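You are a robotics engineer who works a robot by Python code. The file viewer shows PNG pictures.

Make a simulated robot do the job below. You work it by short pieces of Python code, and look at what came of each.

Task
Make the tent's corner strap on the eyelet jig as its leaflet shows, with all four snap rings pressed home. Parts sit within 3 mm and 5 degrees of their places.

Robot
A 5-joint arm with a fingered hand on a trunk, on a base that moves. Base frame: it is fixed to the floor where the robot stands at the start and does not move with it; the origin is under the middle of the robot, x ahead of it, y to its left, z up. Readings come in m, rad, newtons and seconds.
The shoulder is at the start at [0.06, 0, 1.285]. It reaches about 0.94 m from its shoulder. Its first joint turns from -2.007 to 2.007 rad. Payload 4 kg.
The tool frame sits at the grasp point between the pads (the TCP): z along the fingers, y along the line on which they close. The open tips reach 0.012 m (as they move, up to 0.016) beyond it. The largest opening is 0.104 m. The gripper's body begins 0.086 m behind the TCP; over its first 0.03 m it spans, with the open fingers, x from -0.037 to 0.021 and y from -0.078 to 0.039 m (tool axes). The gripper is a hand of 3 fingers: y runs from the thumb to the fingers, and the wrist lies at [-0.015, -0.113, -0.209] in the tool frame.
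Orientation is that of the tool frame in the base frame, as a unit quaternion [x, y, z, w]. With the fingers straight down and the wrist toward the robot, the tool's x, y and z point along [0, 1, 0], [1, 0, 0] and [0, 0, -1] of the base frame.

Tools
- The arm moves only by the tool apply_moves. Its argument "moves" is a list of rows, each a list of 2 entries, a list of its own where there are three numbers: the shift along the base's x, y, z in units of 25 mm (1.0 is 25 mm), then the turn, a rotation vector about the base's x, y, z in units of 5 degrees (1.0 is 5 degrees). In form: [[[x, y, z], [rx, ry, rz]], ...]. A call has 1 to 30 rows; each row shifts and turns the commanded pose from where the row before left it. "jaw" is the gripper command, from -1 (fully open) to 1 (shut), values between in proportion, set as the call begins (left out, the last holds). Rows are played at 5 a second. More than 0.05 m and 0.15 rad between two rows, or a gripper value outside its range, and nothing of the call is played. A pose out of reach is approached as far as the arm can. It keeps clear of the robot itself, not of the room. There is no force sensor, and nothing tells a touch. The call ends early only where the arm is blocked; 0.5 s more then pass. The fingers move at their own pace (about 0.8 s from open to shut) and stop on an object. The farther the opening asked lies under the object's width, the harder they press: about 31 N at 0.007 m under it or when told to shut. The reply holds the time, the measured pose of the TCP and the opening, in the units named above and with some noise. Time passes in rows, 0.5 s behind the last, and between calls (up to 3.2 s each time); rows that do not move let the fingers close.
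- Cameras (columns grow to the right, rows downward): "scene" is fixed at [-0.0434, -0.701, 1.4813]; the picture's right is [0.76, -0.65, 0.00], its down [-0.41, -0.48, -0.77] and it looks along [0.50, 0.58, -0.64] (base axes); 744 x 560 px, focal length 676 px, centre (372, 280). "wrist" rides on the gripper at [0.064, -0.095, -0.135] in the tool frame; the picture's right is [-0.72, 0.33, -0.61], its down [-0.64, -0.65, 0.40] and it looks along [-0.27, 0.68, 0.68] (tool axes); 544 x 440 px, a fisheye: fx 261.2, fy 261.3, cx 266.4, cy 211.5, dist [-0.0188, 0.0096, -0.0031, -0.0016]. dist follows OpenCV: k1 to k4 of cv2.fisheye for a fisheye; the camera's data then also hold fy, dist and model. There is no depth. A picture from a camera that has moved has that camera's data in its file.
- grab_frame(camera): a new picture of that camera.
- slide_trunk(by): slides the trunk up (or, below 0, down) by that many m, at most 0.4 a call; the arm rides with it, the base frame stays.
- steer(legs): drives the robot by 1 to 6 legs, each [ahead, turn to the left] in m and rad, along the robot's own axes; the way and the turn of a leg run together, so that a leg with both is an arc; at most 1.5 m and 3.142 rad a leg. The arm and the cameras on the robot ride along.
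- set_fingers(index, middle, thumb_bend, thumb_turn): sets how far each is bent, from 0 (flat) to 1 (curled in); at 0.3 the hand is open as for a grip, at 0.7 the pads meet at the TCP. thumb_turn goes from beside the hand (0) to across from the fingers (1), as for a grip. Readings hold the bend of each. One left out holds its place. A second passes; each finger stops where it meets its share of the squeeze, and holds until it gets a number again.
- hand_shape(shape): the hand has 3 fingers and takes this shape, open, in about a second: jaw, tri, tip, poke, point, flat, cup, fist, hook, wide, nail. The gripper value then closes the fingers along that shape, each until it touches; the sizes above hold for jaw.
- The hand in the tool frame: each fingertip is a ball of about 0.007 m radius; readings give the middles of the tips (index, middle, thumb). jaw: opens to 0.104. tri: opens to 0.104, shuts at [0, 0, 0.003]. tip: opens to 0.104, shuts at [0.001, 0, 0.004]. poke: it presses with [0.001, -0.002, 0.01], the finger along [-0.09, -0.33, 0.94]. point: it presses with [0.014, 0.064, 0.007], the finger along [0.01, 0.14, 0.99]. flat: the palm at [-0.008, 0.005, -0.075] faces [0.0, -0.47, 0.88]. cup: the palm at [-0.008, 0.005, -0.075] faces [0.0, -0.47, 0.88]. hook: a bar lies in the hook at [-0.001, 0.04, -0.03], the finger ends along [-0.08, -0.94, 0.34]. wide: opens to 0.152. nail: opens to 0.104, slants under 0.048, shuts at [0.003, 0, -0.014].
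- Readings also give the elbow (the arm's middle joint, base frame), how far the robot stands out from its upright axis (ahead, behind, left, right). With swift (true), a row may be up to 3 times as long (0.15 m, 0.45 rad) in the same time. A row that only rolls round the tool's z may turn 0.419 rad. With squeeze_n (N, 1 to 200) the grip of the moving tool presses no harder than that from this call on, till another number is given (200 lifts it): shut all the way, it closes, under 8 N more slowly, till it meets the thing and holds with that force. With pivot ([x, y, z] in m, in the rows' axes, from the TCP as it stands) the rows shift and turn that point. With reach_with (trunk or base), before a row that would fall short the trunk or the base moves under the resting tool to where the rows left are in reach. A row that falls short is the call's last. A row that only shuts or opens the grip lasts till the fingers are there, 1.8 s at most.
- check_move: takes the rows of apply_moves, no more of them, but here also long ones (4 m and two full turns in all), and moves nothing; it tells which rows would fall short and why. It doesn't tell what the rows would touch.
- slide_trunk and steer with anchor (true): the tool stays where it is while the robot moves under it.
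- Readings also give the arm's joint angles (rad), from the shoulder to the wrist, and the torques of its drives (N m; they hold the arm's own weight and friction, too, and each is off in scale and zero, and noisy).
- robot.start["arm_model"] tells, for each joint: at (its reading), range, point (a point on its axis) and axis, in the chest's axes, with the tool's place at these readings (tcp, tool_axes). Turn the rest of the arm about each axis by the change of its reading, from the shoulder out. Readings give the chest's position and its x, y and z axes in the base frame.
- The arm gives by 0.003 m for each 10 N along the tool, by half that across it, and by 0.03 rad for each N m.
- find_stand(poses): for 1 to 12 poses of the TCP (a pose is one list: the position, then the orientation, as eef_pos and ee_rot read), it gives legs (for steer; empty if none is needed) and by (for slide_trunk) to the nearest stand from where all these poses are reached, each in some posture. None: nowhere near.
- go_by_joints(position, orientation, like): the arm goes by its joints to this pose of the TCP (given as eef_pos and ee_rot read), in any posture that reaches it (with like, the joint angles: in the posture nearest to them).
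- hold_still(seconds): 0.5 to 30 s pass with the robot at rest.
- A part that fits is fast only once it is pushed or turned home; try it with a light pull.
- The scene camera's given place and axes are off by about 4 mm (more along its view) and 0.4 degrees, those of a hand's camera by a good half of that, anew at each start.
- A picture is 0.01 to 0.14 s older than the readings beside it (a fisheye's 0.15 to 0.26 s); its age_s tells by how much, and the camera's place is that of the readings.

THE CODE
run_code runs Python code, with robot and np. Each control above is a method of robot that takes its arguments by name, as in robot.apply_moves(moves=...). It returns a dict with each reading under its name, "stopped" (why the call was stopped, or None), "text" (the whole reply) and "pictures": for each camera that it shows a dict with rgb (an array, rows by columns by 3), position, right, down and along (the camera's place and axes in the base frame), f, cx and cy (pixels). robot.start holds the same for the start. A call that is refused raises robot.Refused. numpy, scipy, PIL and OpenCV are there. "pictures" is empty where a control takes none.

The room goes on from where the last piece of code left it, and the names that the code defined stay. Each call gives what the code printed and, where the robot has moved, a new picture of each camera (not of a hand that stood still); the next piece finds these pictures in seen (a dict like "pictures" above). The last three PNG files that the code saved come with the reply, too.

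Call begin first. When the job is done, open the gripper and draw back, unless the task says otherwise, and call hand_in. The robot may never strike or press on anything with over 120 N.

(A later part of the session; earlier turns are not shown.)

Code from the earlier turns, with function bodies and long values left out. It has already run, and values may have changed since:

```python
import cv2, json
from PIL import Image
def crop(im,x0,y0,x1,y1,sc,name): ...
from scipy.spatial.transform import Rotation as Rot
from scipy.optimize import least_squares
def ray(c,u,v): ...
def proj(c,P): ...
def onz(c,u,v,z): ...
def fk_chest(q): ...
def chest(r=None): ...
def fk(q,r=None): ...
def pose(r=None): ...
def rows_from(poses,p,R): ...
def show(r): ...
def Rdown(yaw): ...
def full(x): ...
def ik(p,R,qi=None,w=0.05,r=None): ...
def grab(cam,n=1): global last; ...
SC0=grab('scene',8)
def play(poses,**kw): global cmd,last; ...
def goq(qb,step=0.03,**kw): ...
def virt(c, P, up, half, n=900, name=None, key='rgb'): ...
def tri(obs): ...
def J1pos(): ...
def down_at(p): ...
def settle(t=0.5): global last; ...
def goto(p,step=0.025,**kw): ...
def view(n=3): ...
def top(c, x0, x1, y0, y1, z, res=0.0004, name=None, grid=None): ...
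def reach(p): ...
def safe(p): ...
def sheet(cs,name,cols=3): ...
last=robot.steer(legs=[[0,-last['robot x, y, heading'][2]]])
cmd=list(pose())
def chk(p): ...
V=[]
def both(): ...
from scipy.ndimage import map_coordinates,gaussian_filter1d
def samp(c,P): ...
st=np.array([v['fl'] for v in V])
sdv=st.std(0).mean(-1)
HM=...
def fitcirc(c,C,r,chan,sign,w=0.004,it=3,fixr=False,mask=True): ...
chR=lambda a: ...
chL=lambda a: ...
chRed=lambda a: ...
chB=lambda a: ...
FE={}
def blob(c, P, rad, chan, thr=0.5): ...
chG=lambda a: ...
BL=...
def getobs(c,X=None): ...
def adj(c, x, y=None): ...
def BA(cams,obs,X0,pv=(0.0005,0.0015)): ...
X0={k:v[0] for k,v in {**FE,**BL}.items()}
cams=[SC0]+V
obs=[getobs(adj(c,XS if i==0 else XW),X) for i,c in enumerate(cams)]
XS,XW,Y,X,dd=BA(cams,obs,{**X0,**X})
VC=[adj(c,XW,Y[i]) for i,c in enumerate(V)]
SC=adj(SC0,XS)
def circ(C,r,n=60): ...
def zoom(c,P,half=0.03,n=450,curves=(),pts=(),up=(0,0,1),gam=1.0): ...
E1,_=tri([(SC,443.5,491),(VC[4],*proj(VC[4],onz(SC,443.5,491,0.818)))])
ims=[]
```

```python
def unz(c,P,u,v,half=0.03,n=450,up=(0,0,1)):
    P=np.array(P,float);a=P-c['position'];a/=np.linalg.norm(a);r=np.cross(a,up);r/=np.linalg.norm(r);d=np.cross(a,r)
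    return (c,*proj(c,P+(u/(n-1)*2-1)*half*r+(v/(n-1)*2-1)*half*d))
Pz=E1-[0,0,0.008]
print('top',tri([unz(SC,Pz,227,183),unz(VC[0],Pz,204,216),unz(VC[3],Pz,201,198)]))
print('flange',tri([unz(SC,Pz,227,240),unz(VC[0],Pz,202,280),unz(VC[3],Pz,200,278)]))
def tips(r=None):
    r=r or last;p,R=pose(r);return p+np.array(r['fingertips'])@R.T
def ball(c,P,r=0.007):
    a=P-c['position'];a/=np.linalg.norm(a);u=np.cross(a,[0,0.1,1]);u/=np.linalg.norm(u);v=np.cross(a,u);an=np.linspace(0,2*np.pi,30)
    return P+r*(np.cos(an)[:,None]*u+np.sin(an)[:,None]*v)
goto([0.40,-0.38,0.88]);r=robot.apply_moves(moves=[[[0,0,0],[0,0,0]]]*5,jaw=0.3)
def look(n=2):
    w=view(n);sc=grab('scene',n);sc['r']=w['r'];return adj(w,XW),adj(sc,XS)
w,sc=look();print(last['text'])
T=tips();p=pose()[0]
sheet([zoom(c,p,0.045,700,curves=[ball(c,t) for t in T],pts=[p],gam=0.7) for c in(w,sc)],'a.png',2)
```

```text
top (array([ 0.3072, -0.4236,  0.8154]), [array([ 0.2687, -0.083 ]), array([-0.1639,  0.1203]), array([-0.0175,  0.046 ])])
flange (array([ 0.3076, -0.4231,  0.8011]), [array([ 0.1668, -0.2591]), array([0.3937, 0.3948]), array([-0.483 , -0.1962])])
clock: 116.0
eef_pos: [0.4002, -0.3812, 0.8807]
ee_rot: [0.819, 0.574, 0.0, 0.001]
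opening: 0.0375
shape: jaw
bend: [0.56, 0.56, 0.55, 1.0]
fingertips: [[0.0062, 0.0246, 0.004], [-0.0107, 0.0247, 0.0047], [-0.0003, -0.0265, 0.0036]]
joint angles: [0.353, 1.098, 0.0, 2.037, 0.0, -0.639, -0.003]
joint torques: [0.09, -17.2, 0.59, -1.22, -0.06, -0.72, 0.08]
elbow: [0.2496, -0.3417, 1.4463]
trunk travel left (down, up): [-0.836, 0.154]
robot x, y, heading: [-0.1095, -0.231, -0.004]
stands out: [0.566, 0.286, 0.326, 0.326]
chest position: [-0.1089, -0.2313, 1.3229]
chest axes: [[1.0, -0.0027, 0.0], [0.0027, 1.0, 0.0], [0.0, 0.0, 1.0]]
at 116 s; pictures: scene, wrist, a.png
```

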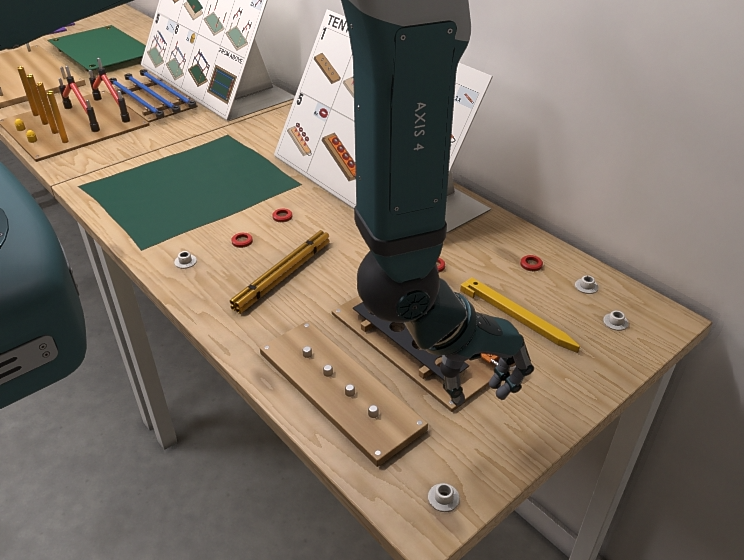

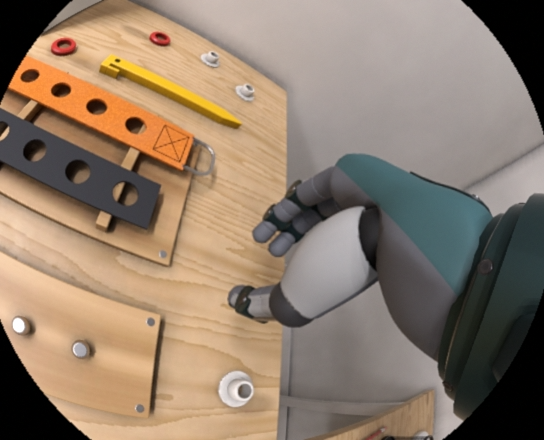

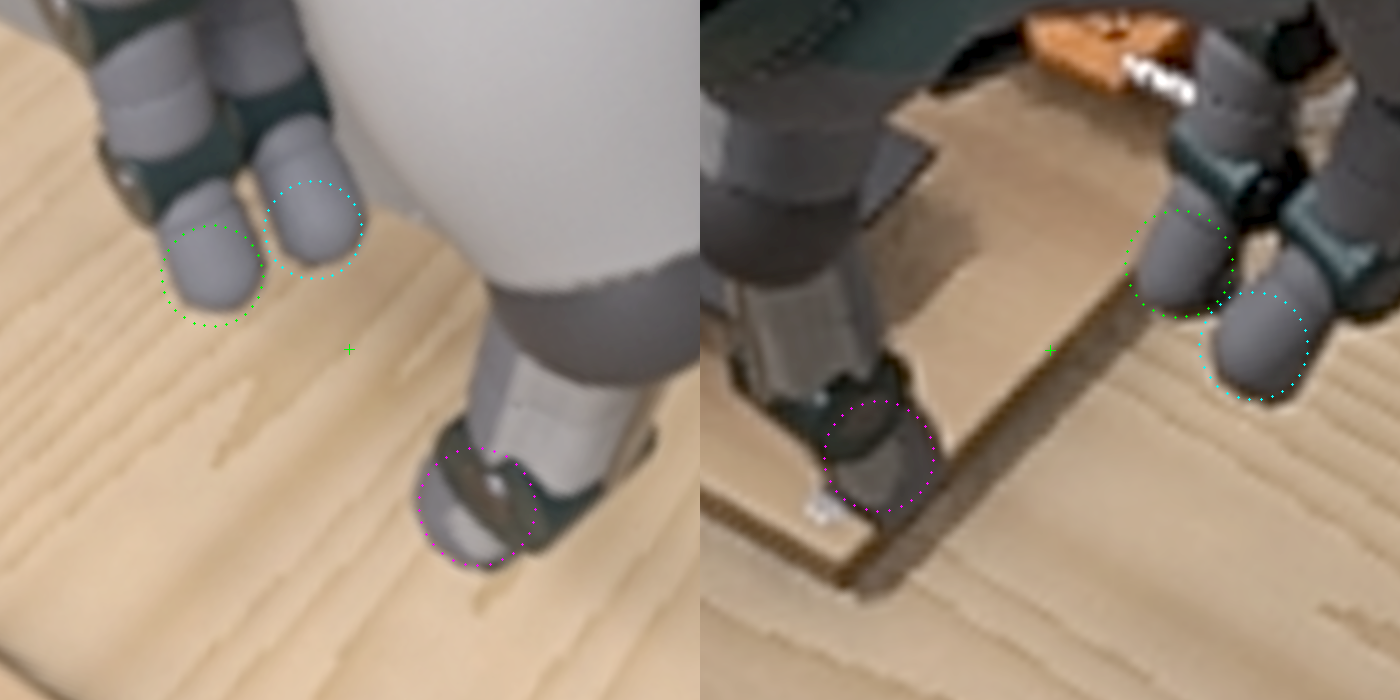

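```python
def at(P,off):
    # TCP such that the tool-frame point off lies at P
    p=np.array(P,float)
    for i in range(3): p=np.array(P)-down_at(p)[1]@np.array(off)
    return p
Z0=[[0,0,0],[0,0,0]]
def jaw(v,n=5,**kw):
    global last
    last=robot.apply_moves(moves=[Z0]*n,jaw=v,**kw);return last
def servo(p,tol=0.0004,n=3):
    p=np.array(p,float)
    for i in range(n):
        settle(0.5);e=p-np.array(last['eef_pos'])
        if np.abs(e).max()<tol: break
        goto(cmd[0]+e)
    return p-np.array(last['eef_pos'])
GO=[-0.002,0.001,0.004]
E1=np.array([0.3074,-0.4234,0.811])
goto(at(E1+[0,0,0.06],GO));goto(at(E1+[0,0,0.018],GO),step=0.012);print(servo(at(E1+[0,0,0.018],GO)))
w,sc=look()
def eyc(E,z0=0.80): return [circ([E[0],E[1],z0+0.0155],0.007,30),circ([E[0],E[1],z0+0.0015],0.018,50)]
def shot(P,curves=(),half=0.045,name='a.png',n=700,tp=True,pts=()):
    T=tips()
    sheet([zoom(c,P,half,n,curves=list(curves)+([ball(c,t) for t in T] if tp else []),pts=pts,gam=0.8) for c in(w,sc)],name,2)
shot(E1,eyc(E1))
```

```text
[-0.0012  0.0011 -0.0012]
at 122 s; pictures: scene, wrist, a.png
```

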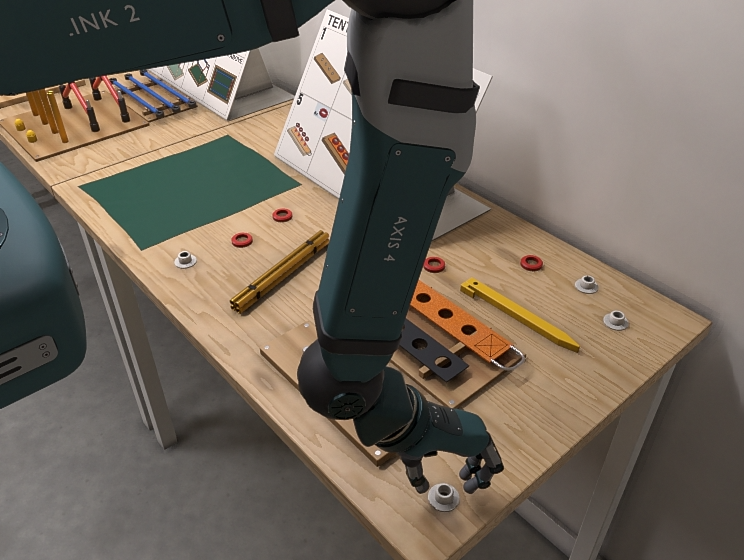

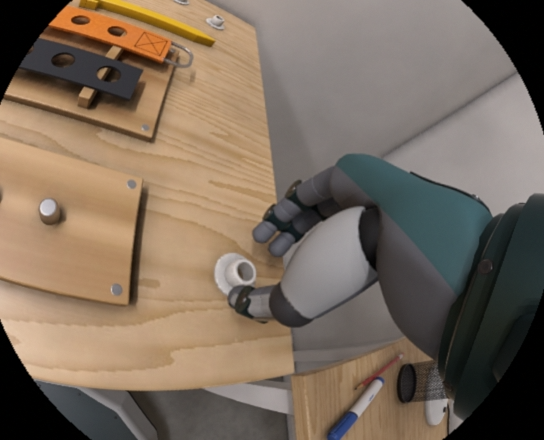

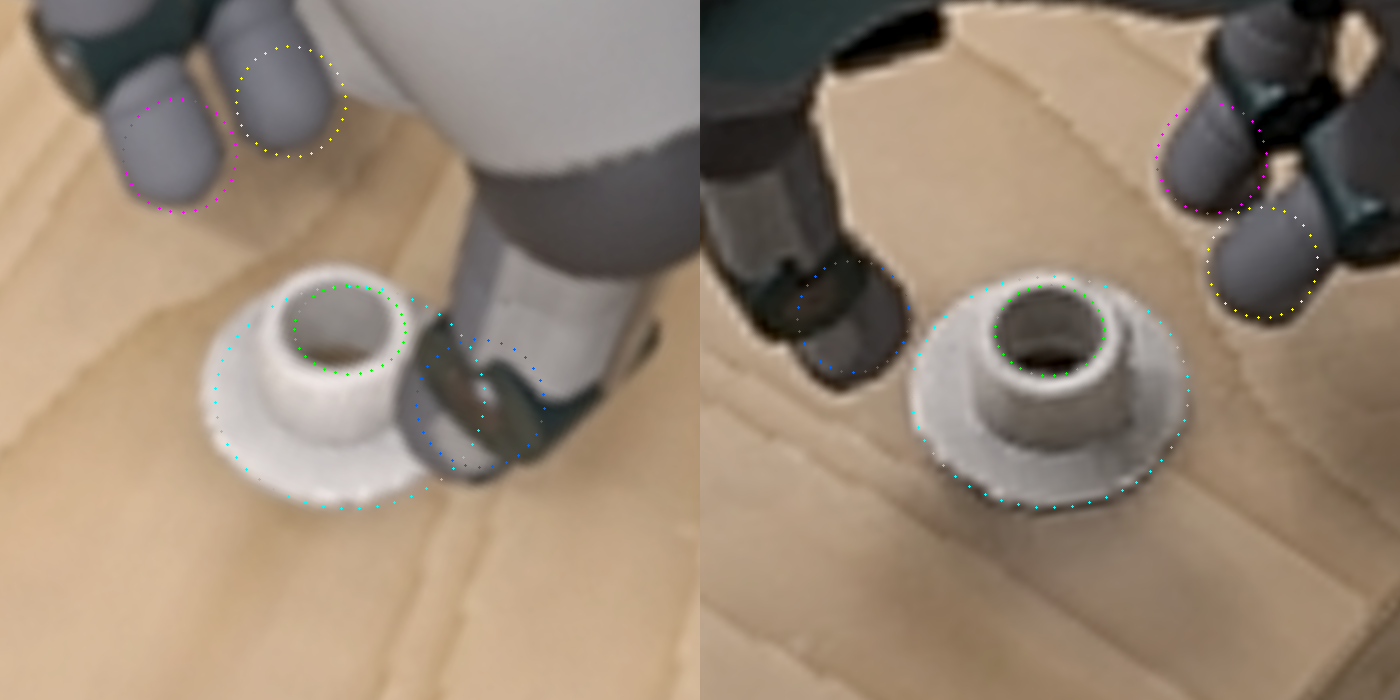

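```python
for c in V[:6]+[view(1),view(1),view(1)]:
    p,R=pose(c['r']);B=np.array([c['right'],c['down'],c['along']]).T
    print(R.T@(c['position']-p),(R.T@B)[:,2],p,c['r']['joint angles'],c['r']['fingertips'][2],c['position'])
print(cmd[0],at(E1+[0,0,0.018],GO))
```

```text
[ 0.062  -0.0938 -0.1363] [-0.268   0.6854  0.677 ] [ 0.4198 -0.3317  0.9788] [0.239, 0.801, 0.0, 2.176, 0.0, -0.482, -0.002] [0.0003, -0.0591, 0.0023] [ 0.3437 -0.2489  1.1151]
[ 0.0633 -0.0942 -0.1357] [-0.268   0.6818  0.6807] [ 0.4996 -0.3306  0.8993] [0.202, 1.101, 0.0, 1.791, 0.0, -0.398, 0.0] [0.0003, -0.0591, 0.0023] [ 0.4201 -0.2492  1.0348]
[ 0.064  -0.0961 -0.1355] [-0.2709  0.6836  0.6777] [ 0.4997 -0.2201  0.8988] [0.005, 1.094, 0.0, 1.824, 0.0, -0.424, 0.0] [0.0003, -0.0591, 0.0023] [ 0.404  -0.1556  1.0343]
[ 0.0652 -0.0929 -0.1343] [-0.2688  0.6841  0.678 ] [ 0.3608 -0.2206  0.9008] [0.007, 1.03, 0.0, 2.255, 0.0, -0.791, -0.002] [0.0003, -0.0591, 0.0023] [ 0.2685 -0.1546  1.0351]
[ 0.0643 -0.0939 -0.1348] [-0.2679  0.6826  0.68  ] [ 0.3415 -0.3518  0.8795] [0.332, 1.098, 0.0, 2.218, 0.0, -0.82, 0.002] [0.0003, -0.0591, 0.0023] [ 0.2739 -0.2603  1.0143]
[ 0.0626 -0.0947 -0.1339] [-0.2705  0.6836  0.6779] [ 0.3207 -0.1599  0.8811] [-0.154, 1.11, 0.0, 2.304, 0.0, -0.923, 0.002] [0.0003, -0.0591, 0.0023] [ 0.2172 -0.1122  1.0147]
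[ 0.0647 -0.0937 -0.1345] [-0.2682  0.6834  0.679 ] [ 0.3087 -0.4224  0.8344] [0.524, 1.246, 0.0, 2.122, 0.0, -0.876, -0.003] [-0.0003, -0.0265, 0.0036] [ 0.2599 -0.3189  0.9684]
[ 0.0646 -0.0936 -0.1345] [-0.2682  0.6834  0.679 ] [ 0.3087 -0.4223  0.8344] [0.524, 1.246, 0.0, 2.122, 0.0, -0.876, -0.003] [-0.0003, -0.0265, 0.0036] [ 0.2599 -0.3189  0.9684]
[ 0.0646 -0.0936 -0.1345] [-0.2682  0.6834  0.679 ] [ 0.3087 -0.4223  0.8344] [0.524, 1.246, 0.0, 2.122, 0.0, -0.876, -0.003] [-0.0003, -0.0265, 0.0036] [ 0.2599 -0.3189  0.9684]
[ 0.3083 -0.4199  0.833 ] [ 0.3075 -0.4212  0.833 ]
at 124 s; pictures: scene, wrist
```

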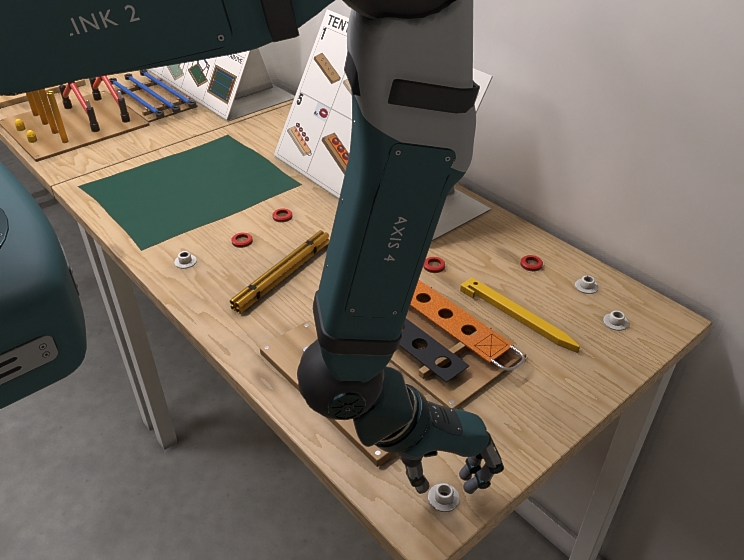

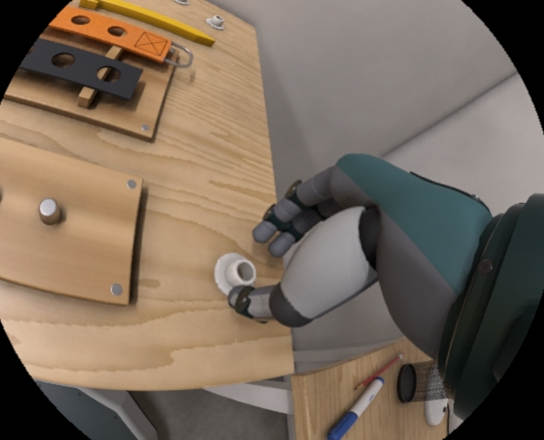

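```python
PS=[[0.42,-0.33,0.98],[0.50,-0.33,0.90],[0.50,-0.22,0.90],[0.36,-0.22,0.90],[0.34,-0.35,0.88],[0.32,-0.16,0.88],[0.32,0.0,0.92],[0.42,-0.22,0.96]]
def BB(c): return Rot.from_matrix(np.array([c['right'],c['down'],c['along']]).T).as_matrix()
mp=[];mr=[]
for p,c in zip(PS,VC):
    p,R=down_at(p);mp.append(R.T@(c['position']-p));mr.append(R.T@BB(c))
MR=Rot.from_matrix(mr).mean().as_matrix();MP=np.mean(mp,0);print(MP)
for p,c in zip(PS,VC):
    p,R=down_at(p);Rt=BB(c)@MR.T;print(1000*(c['position']-Rt@MP-p),1000*Rot.from_matrix(Rt@R.T).as_rotvec())
def camat(c,p,R):
    d=dict(c);d['position']=p+R@MP;d['right'],d['down'],d['along']=(R@MR).T;return d
def toolof(c):
    R=BB(c)@MR.T;return c['position']-R@MP,R
# fingertips by the fixed mount
c=camat(view(2),*cmd);p,R=cmd;T=p+np.array(last['fingertips'])@R.T
Image.fromarray(zoom(c,E1,0.045,700,curves=eyc(E1)+[ball(c,t) for t in T])).save('a.png')
```

```text
[ 0.0637 -0.0927 -0.1339]
[-0.5342 -1.3758  0.2346] [ 0.2238  1.5965 -0.4663]
[-0.6244  0.2773 -0.405 ] [ 1.1261  1.1131 -0.5214]
[-1.3341  0.3157 -1.012 ] [ 0.0764 -1.896  -0.8058]
[1.274  0.4434 0.7175] [-0.3284 -0.5629  1.0198]
[ 1.1891 -0.738  -0.8726] [ 2.5099  1.1253 -3.2081]
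[0.2895 0.3944 0.0298] [ 2.6874 -4.297  -2.124 ]
[-1.2078  0.8876  0.5397] [-1.2184 -0.5785  3.2644]
[-0.1908 -0.8524  0.7705] [-3.1366  2.2208  2.8414]
at 125 s; pictures: scene, wrist, a.png
```

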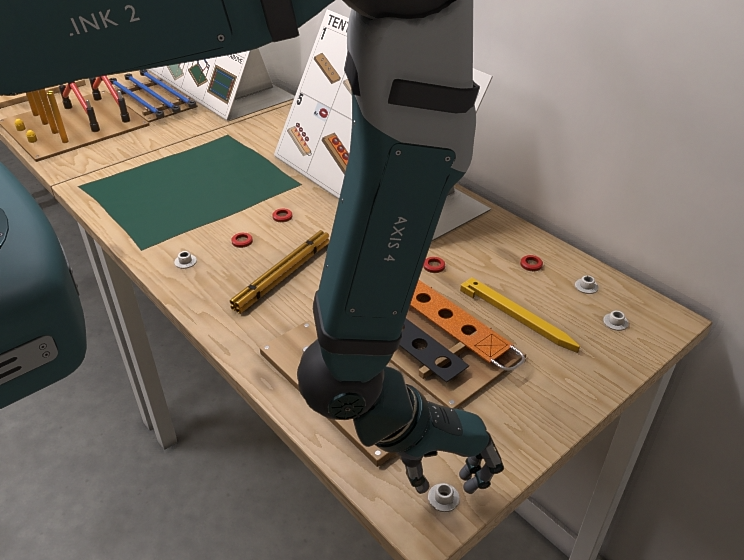

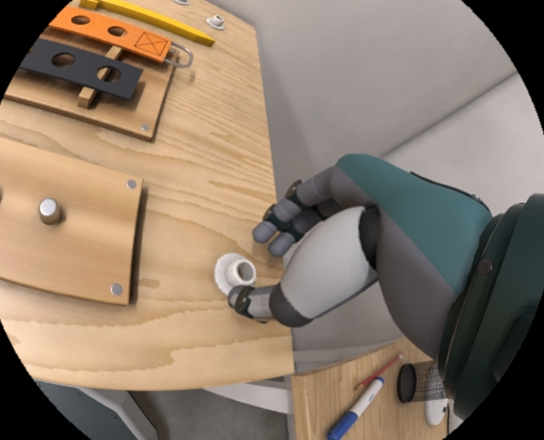

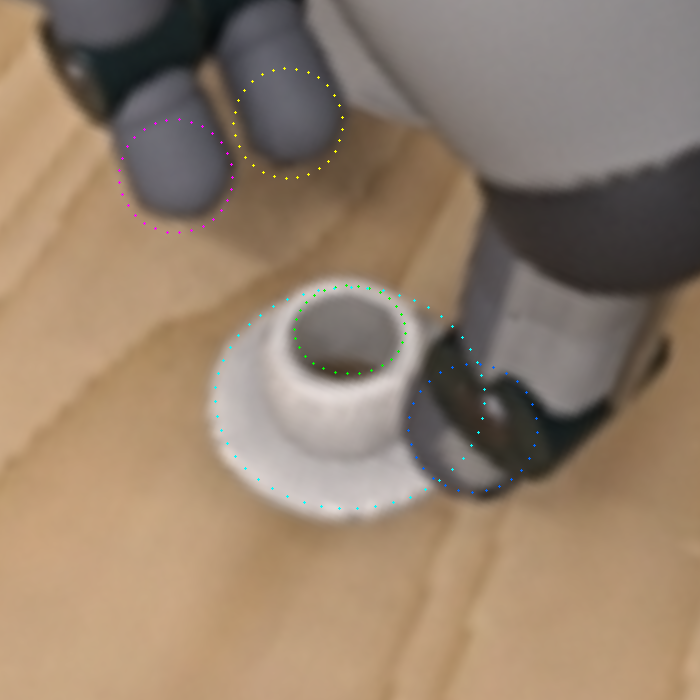

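```python
def look(n=2):
    w=view(n);sc=grab('scene',n);sc['r']=w['r'];w['cmd']=[cmd[0].copy(),cmd[1].copy()];w['raw']=adj(w,XW)
    return camat(w,*cmd),adj(sc,XS)
def tips(c=None):
    p,R=toolof(c or w);return p+np.array(last['fingertips'])@R.T
goto(at(E1,GO),step=0.006);settle()
jaw(1,8,squeeze_n=10);print(last['opening'],last['fingertips'],last['bend'])
w,sc=look();shot(E1,eyc(E1))
```

```text
0.0162 [[0.0058, 0.0147, 0.0034], [-0.0112, 0.012, 0.0038], [0.0007, -0.0159, 0.0023]] [0.64, 0.66, 0.63, 1.0]
at 130 s; pictures: scene, wrist, a.png
```

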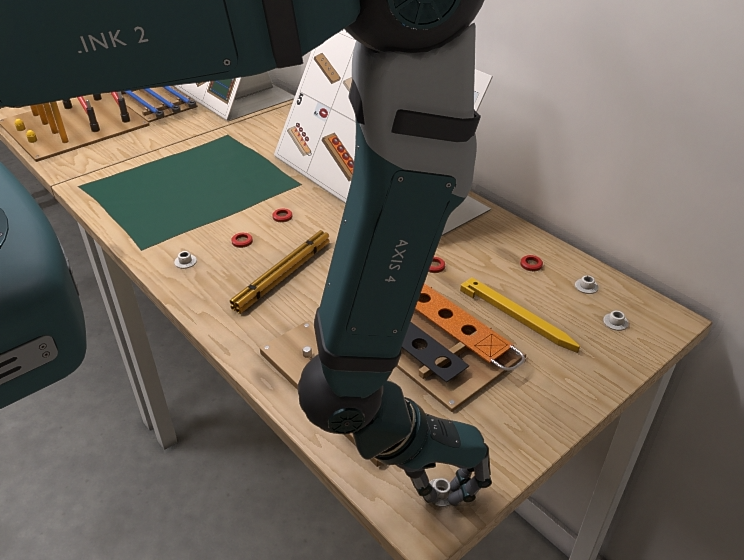

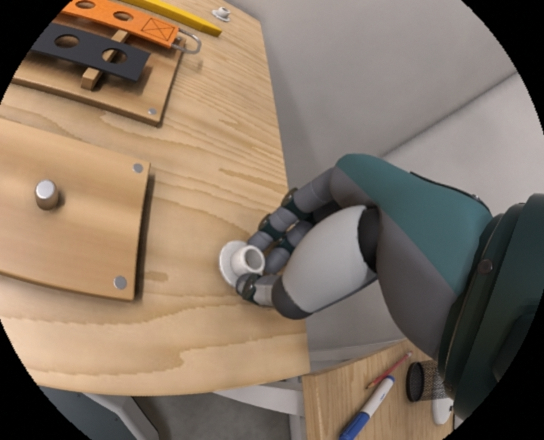

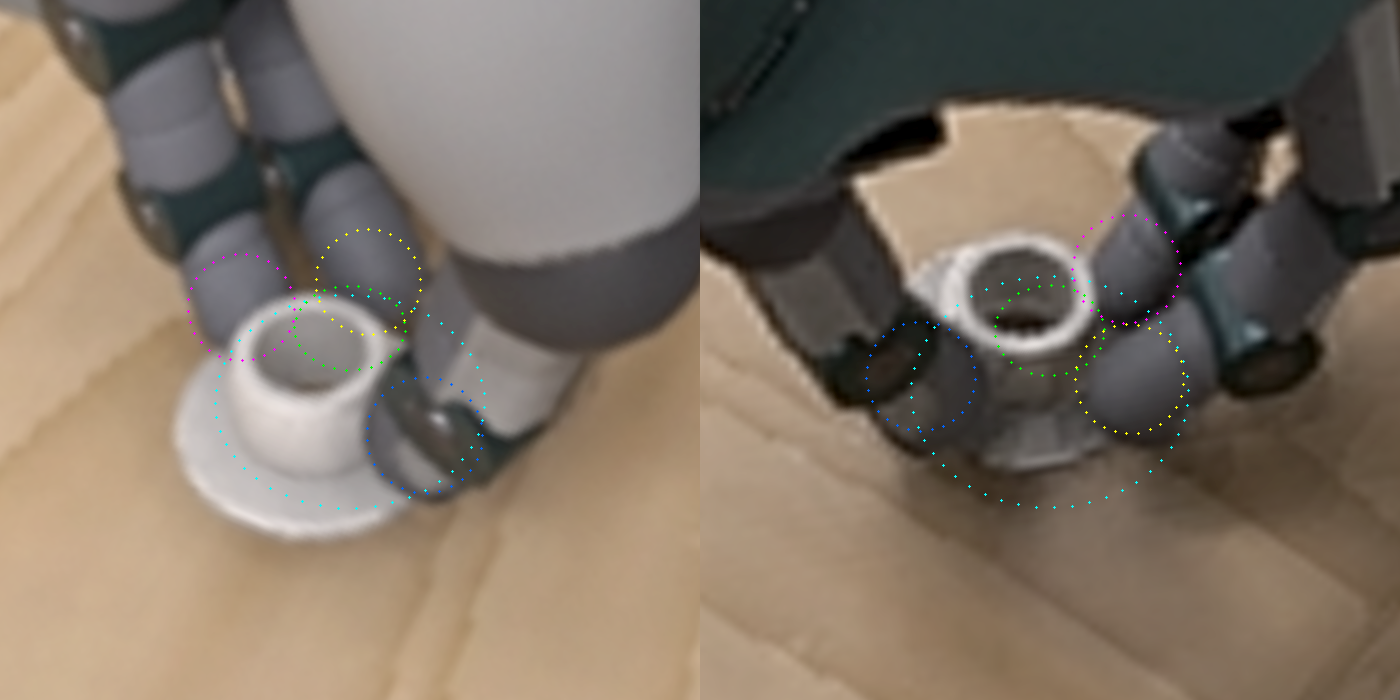

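```python
goto(cmd[0]+[0,0,0.04],step=0.008);w,sc=look();print(last['opening'],last['fingertips'],last['bend'])
Pz=cmd[0]+[0,0,-0.005];shot(Pz,half=0.035)
```

```text
0.0157 [[0.0058, 0.0147, 0.0034], [-0.0104, 0.0087, 0.0032], [-0.0009, -0.0163, 0.0023]] [0.63, 0.69, 0.62, 1.0]
at 132 s; pictures: scene, wrist, a.png
```

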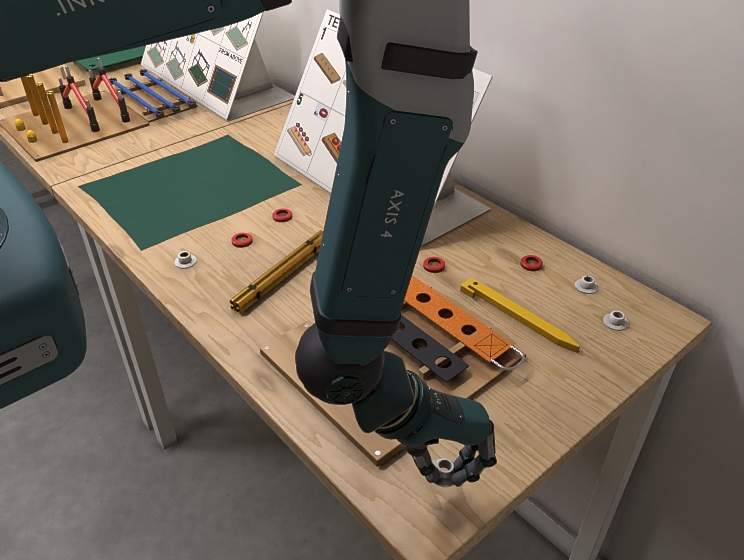

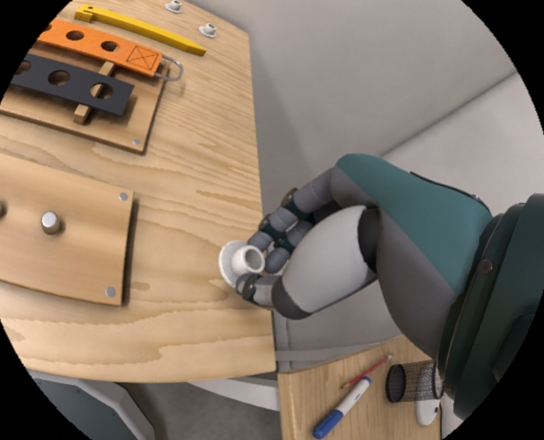

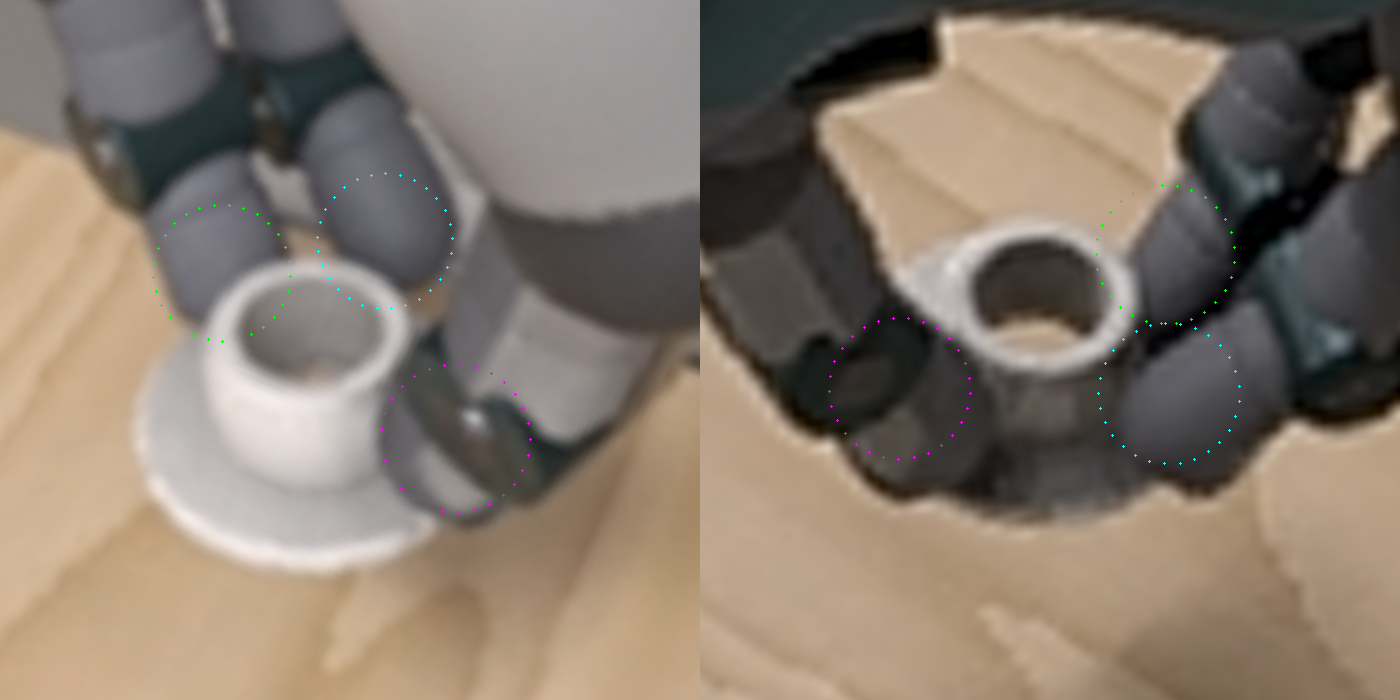

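```python
LM=dict(X)
def localize(c,skip=(),verbose=True):
    o=getobs(c,LM);o={k:v for k,v in o.items() if k in LM and not k.startswith('r') and k not in skip}
    o={k:v for k,v in o.items() if np.linalg.norm(proj(c,LM[k])-v)<5}
    ks=list(o)
    if len(ks)<1: print('no landmarks');return c
    p0,R0=toolof(c)
    def mk(y): return camat(c,p0+y[:3],Rot.from_rotvec(y[3:]).as_matrix()@R0)
    f=lambda y:np.r_[((proj(mk(y),np.array([LM[k] for k in ks]))-np.array([o[k] for k in ks]))/0.25).ravel(),y[:3]/0.0012,y[3:]/0.003]
    r=least_squares(f,np.zeros(6),loss='soft_l1',x_scale=0.001)
    if verbose: print('loc',ks,'d',r.x*1000,'res',np.round(np.linalg.norm(f(r.x)[:-6].reshape(-1,2),axis=1)*0.25,2))
    return mk(r.x)
def fitmodel(items,P,tilt=(0,0),w0=0.003,fit_tilt=True,prior=None):
    # items: (cam, dz, r, chan, sign); circles about one axis through P
    x=np.r_[P,tilt];an=np.linspace(0,2*np.pi,72,endpoint=False);U=np.stack([np.cos(an),np.sin(an),0*an],-1)
    for it,ww in enumerate([w0,0.002,0.0012,0.001]):
        Rm=Rot.from_rotvec([x[3],x[4],0]).as_matrix();obs=[]
        for (c,dz,r,ch,sg) in items:
            ds=np.arange(-ww,ww+1e-9,0.00005);Q=x[:3]+(U[:,None,:]*(r+ds)[None,:,None]+[0,0,dz])@Rm.T
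            g=sg*gaussian_filter1d(ch(samp(c,Q)),6,axis=1,order=1,mode='nearest');j=g.argmax(1);wt=g.max(1)
            ok=(j>1)&(j<len(ds)-2)&(wt>0.35*np.percentile(wt,80))&(wt>0)
            E=Q[np.arange(len(an)),j][ok];d=E-c['position'];obs.append((c['position'],d/np.linalg.norm(d,axis=1)[:,None],dz,r))
        def f(x,det=False):
            Rm=Rot.from_rotvec([x[3],x[4],0]).as_matrix();n=Rm[:,2];res=[]
            for o,d,dz,r in obs:
                C=x[:3]+n*dz;t=((C-o)@n)/(d@n);res.append(np.linalg.norm(o+d*t[:,None]-C,axis=1)-r)
            if det: return res
            return np.r_[np.concatenate(res),(x[3:]-tilt)*(0.002 if fit_tilt else 1),(x[:3]-P)*(0.02 if prior is None else np.array(prior))]
        x=least_squares(f,x,loss='cauchy',f_scale=0.00025,x_scale=[.001]*3+[.05]*2).x
    return x,[(len(r),round(np.median(r)*1000,2),round(np.median(np.abs(r))*1000,2)) for r in f(x,True)]
def mcirc(x,dz,r,n=40): return x[:3]+circ([0,0,dz],r,n)@Rot.from_rotvec([x[3],x[4],0]).as_matrix().T
w=localize(w)
Pt,e=tri([unz(camat(w,*cmd),Pz,310,330,0.035,700),unz(sc,Pz,340,293,0.035,700)]);print(Pt,e)
Pt,e=tri([(w,*unz(camat(w,*cmd),Pz,310,330,0.035,700)[1:]),unz(sc,Pz,340,293,0.035,700)]);print(Pt,e)
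def eyitems(w,sc): return [(w,0,0.0072,chL,1),(sc,0,0.0072,chL,1),(w,-0.0145,0.018,chG,-1)]
x,info=fitmodel(eyitems(w,sc),Pt);print(x,info)
p,R=toolof(w);EH=R.T@(x[:3]-p);print('in hand',EH)
shot(Pz,[mcirc(x,0,0.0072),mcirc(x,-0.0145,0.018)],half=0.035)
```

```text
loc ['o2', 'b2', 'o3', 'b3', 's1', 's2', 's5', 'p3'] d [-0.449  -1.7906 -1.1621 -4.1982 -1.1491  1.3887] res [0.21 0.79 0.17 0.69 0.08 0.07 0.18 0.29]
[ 0.3101 -0.4182  0.8547] [array([-0.1518,  0.4623]), array([ 0.222 , -0.1966])]
[ 0.3092 -0.4186  0.8556] [array([ 0.0069, -0.021 ]), array([-0.0099,  0.0088])]
[ 0.3092 -0.4187  0.8554  0.0602  0.0043] [(71, np.float64(-0.09), np.float64(0.11)), (58, np.float64(-0.25), np.float64(0.25)), (39, np.float64(0.15), np.float64(0.2))]
in hand [ 0.0048 -0.0003 -0.0015]
at 132 s; pictures: a.png
```

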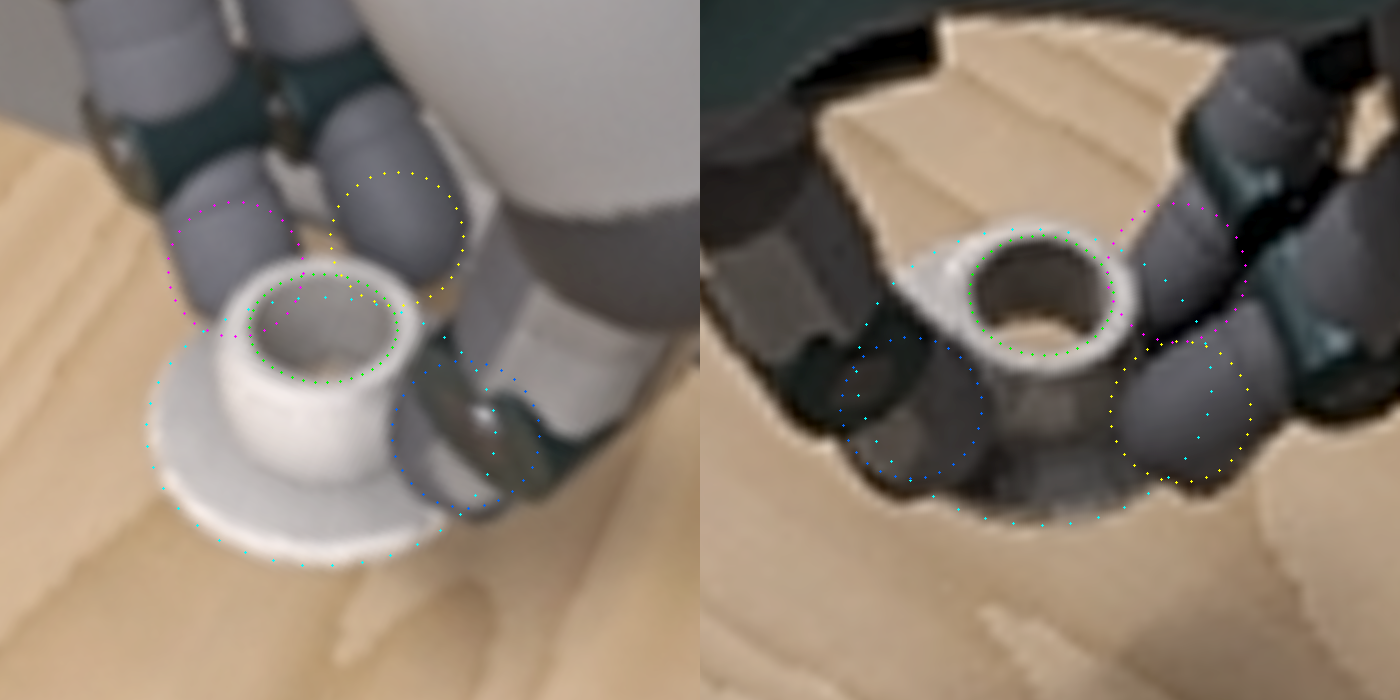

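```python
PIN=np.array([[0.3184,-0.1483],[0.3186,-0.1943],[0.3189,-0.2403],[0.3191,-0.2863]]);ZJ=0.8135
def measure_ey(skip=(),useS=True):
    global w,sc,EH
    w,sc=look();w=localize(w,skip);p,R=toolof(w);P=p+R@EH
    it=eyitems(w,sc)
    if not useS: it=[it[0],it[2]]
    x,info=fitmodel(it,P,w0=0.002);print('ey',x,info,'hand',R.T@(x[:3]-p),last['opening'])
    n=Rot.from_rotvec([x[3],x[4],0]).as_matrix()[:,2];return x,x[:3]-0.016*n
k=3
goto(at([*PIN[k],0.862],EH),step=0.015);goto(at([*PIN[k],0.8465],EH),step=0.006)
x,b=measure_ey(skip=['p3']);print('bottom',b,'err',b[:2]-PIN[k])
shot([*PIN[k],0.835],[mcirc(x,0,0.0072),mcirc(x,-0.0145,0.018),circ([*PIN[k],ZJ],0.0063)],half=0.035,tp=False)
```

```text
loc ['o0', 'b0', 'o1', 'b1', 'o2', 'b2', 'o3', 'b3', 's0', 's4', 'p0', 'p1', 'p2'] d [-1.6113  0.0926  0.0262 -0.9225 -0.1535 -4.0555] res [0.21 0.22 0.06 0.83 0.03 0.62 0.04 0.4  0.11 0.21 0.28 0.12 0.45]
ey [ 0.3179 -0.2864  0.8462  0.0733  0.0554] [(72, np.float64(-0.05), np.float64(0.09)), (72, np.float64(-0.23), np.float64(0.23)), (37, np.float64(0.3), np.float64(0.3))] hand [ 0.0047  0.0002 -0.0013] 0.0157
bottom [ 0.317  -0.2852  0.8303] err [-0.0021  0.0011]
at 136 s; pictures: scene, wrist, a.png
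```

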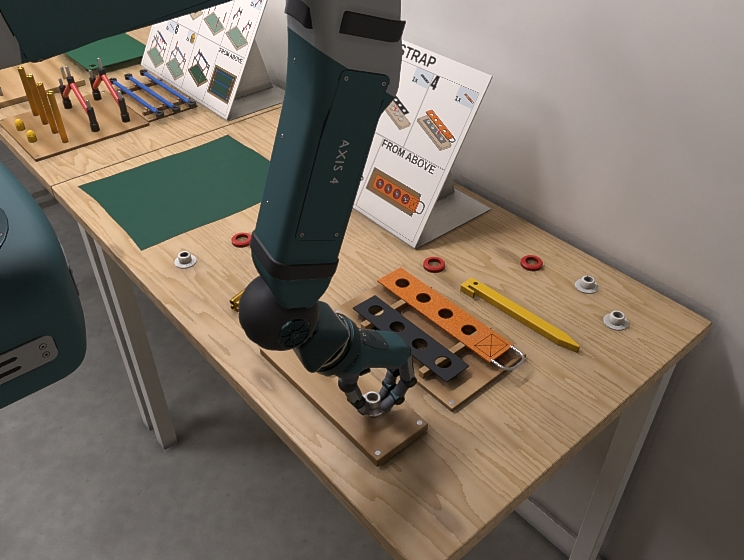

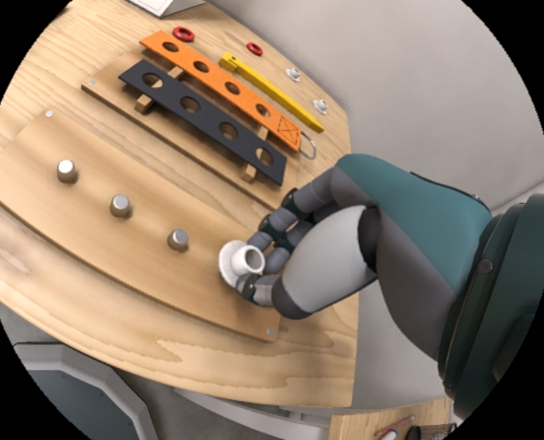

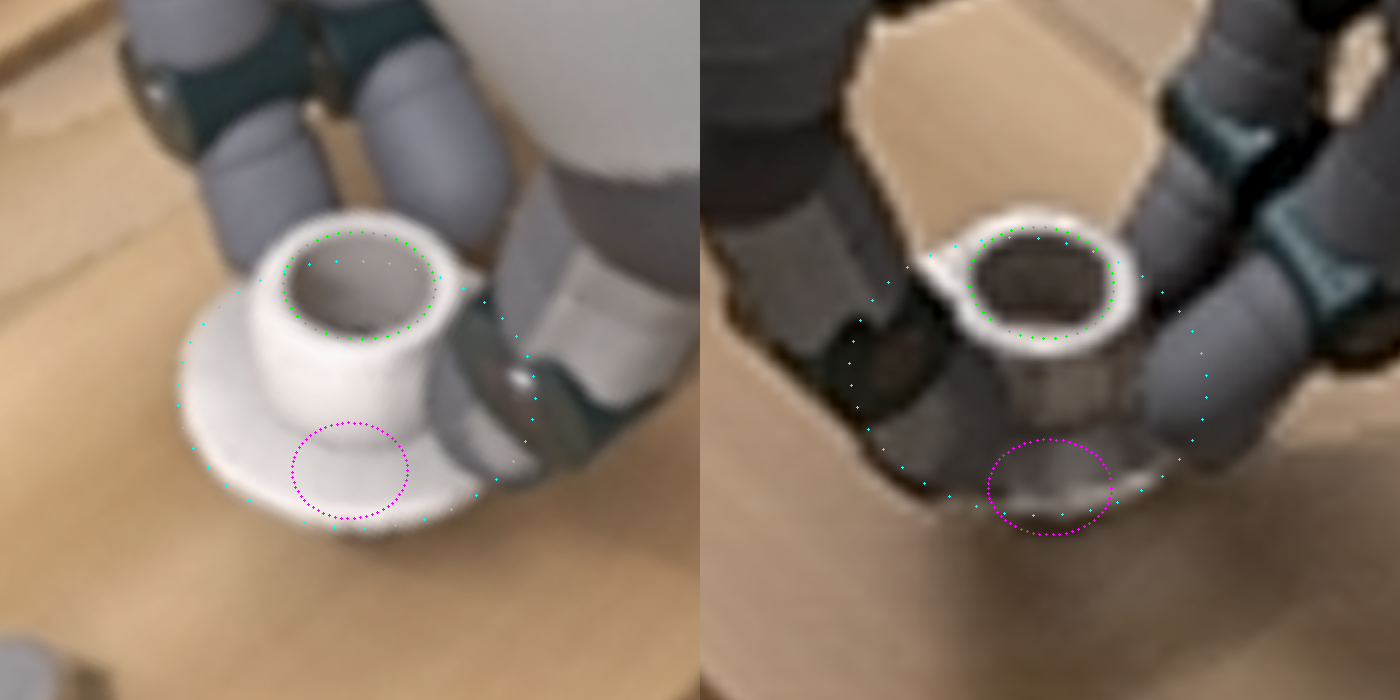

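```python
def eyitems(w,sc): return [(w,0,0.0071,chL,1),(sc,0,0.007,chL,1),(w,-0.0157,0.018,chG,-1)]
goto(cmd[0]+[0.0014,-0.0002,-0.002],step=0.003)
x,b=measure_ey(skip=['p3']);print('bottom',b,'err',b[:2]-PIN[k],x[:2]-PIN[k])
```

```text
loc ['o0', 'b0', 'o1', 'b1', 'o2', 'b2', 'o3', 'b3', 's0', 's4', 'p0', 'p1', 'p2'] d [-2.1505 -0.4467 -0.1949 -0.7218  0.8576 -5.0443] res [0.08 0.35 0.11 0.65 0.02 0.56 0.12 0.54 0.15 0.14 0.17 0.08 0.38]
ey [ 0.3186 -0.287   0.8444  0.0442  0.0556] [(72, np.float64(-0.03), np.float64(0.08)), (72, np.float64(-0.16), np.float64(0.16)), (37, np.float64(0.05), np.float64(0.18))] hand [ 0.0048 -0.     -0.0016] 0.0157
bottom [ 0.3178 -0.2863  0.8284] err [-0.0013  0.    ] [-0.0005 -0.0007]
at 137 s; pictures: scene, wrist
```

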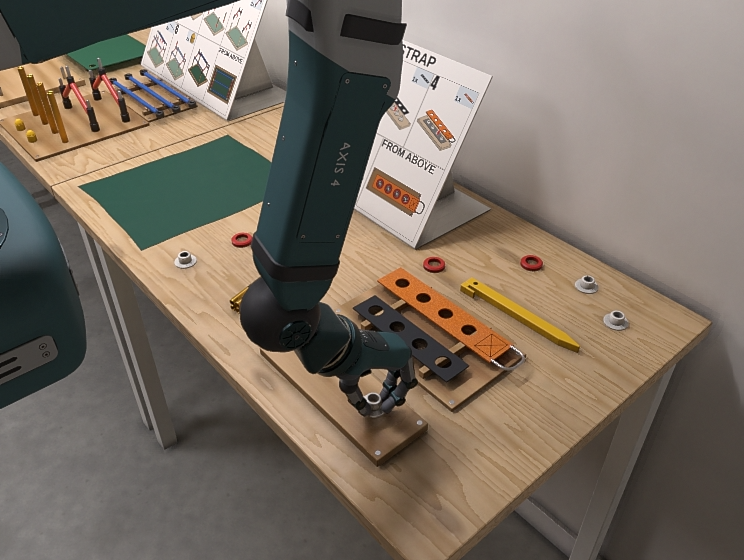

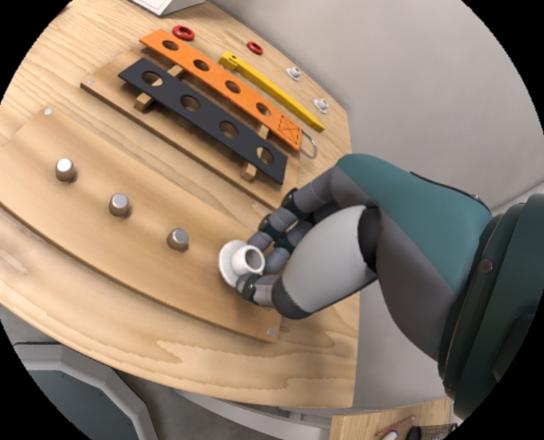

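```python
goto(cmd[0]+[0.0008,0.0003,-0.001],step=0.003);goto(cmd[0]+[0,0,-0.007],step=0.002)
x,b=measure_ey(skip=['p3']);print('bottom',b,'err',b[:2]-PIN[k],x[:2]-PIN[k]);show(last)
shot([*PIN[k],0.83],[mcirc(x,0,0.0072),mcirc(x,-0.0157,0.018),circ([*PIN[k],ZJ],0.0063)],half=0.035,tp=False)
```

```text
loc ['o0', 'b0', 'o1', 'b1', 'o2', 'b2', 'o3', 'b3', 's0', 's4', 'p0', 'p1', 'p2'] d [-1.2388 -0.6774  0.504  -0.5927  0.6114 -6.6881] res [0.05 0.3  0.06 0.7  0.08 0.56 0.05 0.44 0.13 0.27 0.24 0.1  0.28]
ey [ 0.3204 -0.287   0.8369  0.0558  0.0258] [(71, np.float64(-0.03), np.float64(0.08)), (72, np.float64(-0.1), np.float64(0.14)), (38, np.float64(0.07), np.float64(0.21))] hand [ 0.0047  0.0001 -0.0015] 0.0157
bottom [ 0.32   -0.2862  0.821 ] err [0.0009 0.0001] [ 0.0013 -0.0007]
t 139.4 stop None pos [0.3206, -0.2908, 0.8346] rot [0.775, 0.632, 0.001, 0.001] open 0.0157 q [0.201, 1.255, 0.0, 2.203, 0.0, -0.963, 0.0] tq [0.04, -15.63, 0.5, 0.97, -0.12, -0.75, 0.09] chest [-0.1086, -0.2314, 1.3236]
at 139 s; pictures: scene, wrist, a.png
```

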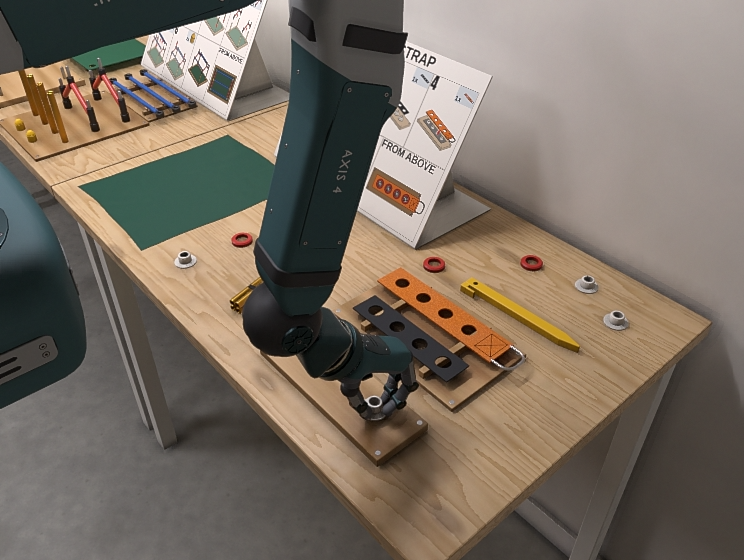

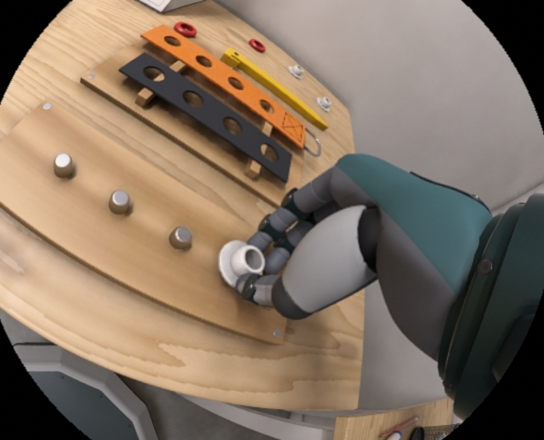

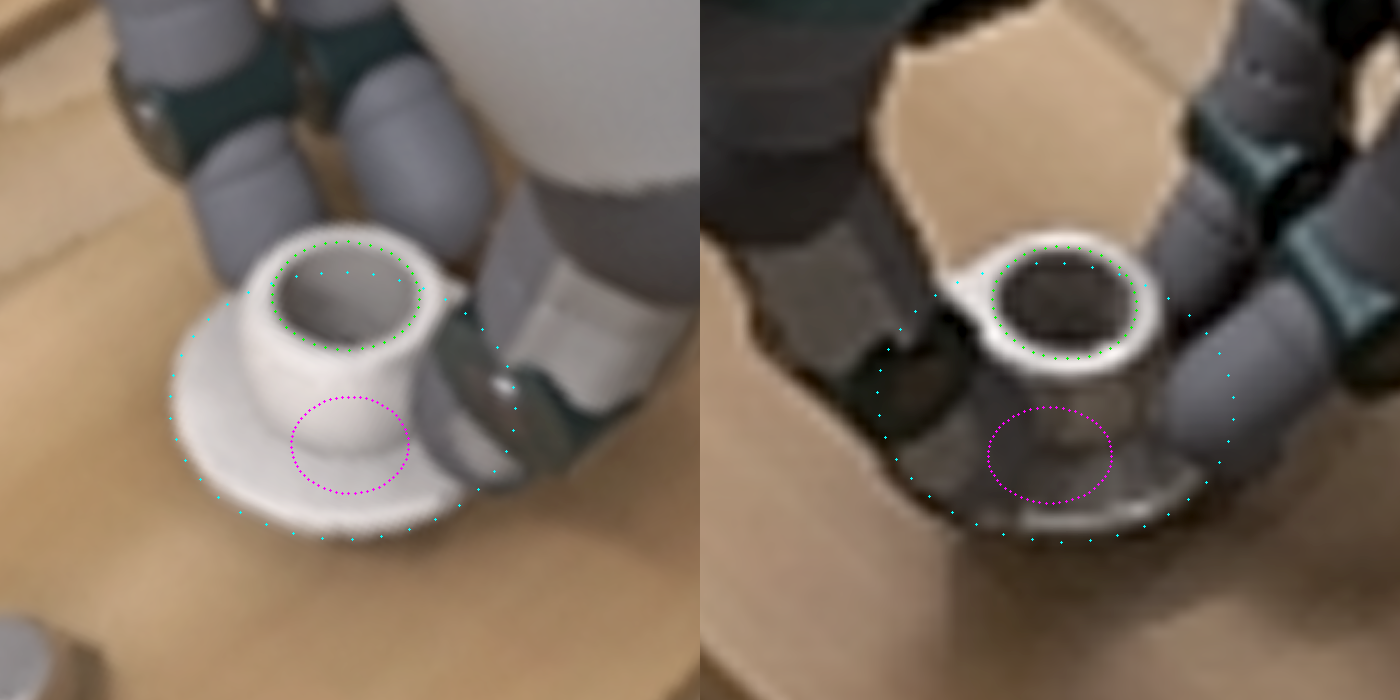

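```python
goto(cmd[0]+[-0.0008,0.0003,-0.007],step=0.002)
x,b=measure_ey(skip=['p3']);print('bottom',b,'err',b[:2]-PIN[k],x[:2]-PIN[k]);show(last)
if b[2]<0.816:
    jaw(0.3,6);goto(cmd[0]+[0,0,0.03],step=0.008)
    x_=x;w,sc=look();w=localize(w,['p3']);x,info=fitmodel(eyitems(w,sc),x_[:3],w0=0.002);print(x,info)
shot([*PIN[k],0.825],[mcirc(x,0,0.0072),mcirc(x,-0.0157,0.018)],half=0.035,tp=False)
```

```text
loc ['o0', 'b0', 'o1', 'b1', 'o2', 'b2', 'o3', 'b3', 's0', 's4', 'p0', 'p1', 'p2'] d [-0.9749 -0.5086  0.129   0.0079 -0.123  -6.1133] res [0.15 0.4  0.18 0.8  0.1  0.67 0.15 0.48 0.14 0.13 0.24 0.09 0.47]
ey [ 0.3195 -0.2863  0.8299  0.0213 -0.0158] [(72, np.float64(-0.12), np.float64(0.16)), (53, np.float64(-0.06), np.float64(0.14)), (38, np.float64(-0.13), np.float64(0.23))] hand [ 0.0049 -0.0004 -0.0018] 0.0159
bottom [ 0.3197 -0.2859  0.8139] err [0.0006 0.0004] [0.0004 0.    ]
t 141.2 stop None pos [0.3194, -0.2927, 0.8285] rot [0.775, 0.632, 0.001, 0.002] open 0.0159 q [0.201, 1.279, 0.0, 2.185, 0.0, -0.97, 0.0] tq [0.04, -15.35, 0.5, 1.2, -0.08, -0.57, 0.06] chest [-0.1087, -0.2314, 1.3236]
loc ['o0', 'b0', 'o1', 'b1', 'o2', 'b2', 'o3', 'b3', 's0', 's4', 'p0', 'p1', 'p2'] d [-0.1021 -0.1655 -1.4836 -0.5532  0.7061 -5.718 ] res [0.09 0.16 0.06 0.6  0.21 0.41 0.25 0.4  0.11 0.2  0.24 0.02 0.45]
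[ 0.3192 -0.2864  0.8295 -0.0253 -0.0857] [(72, np.float64(-0.27), np.float64(0.27)), (51, np.float64(0.04), np.float64(0.19)), (61, np.float64(0.18), np.float64(0.18))]
at 145 s; pictures: scene, wrist, a.png
```

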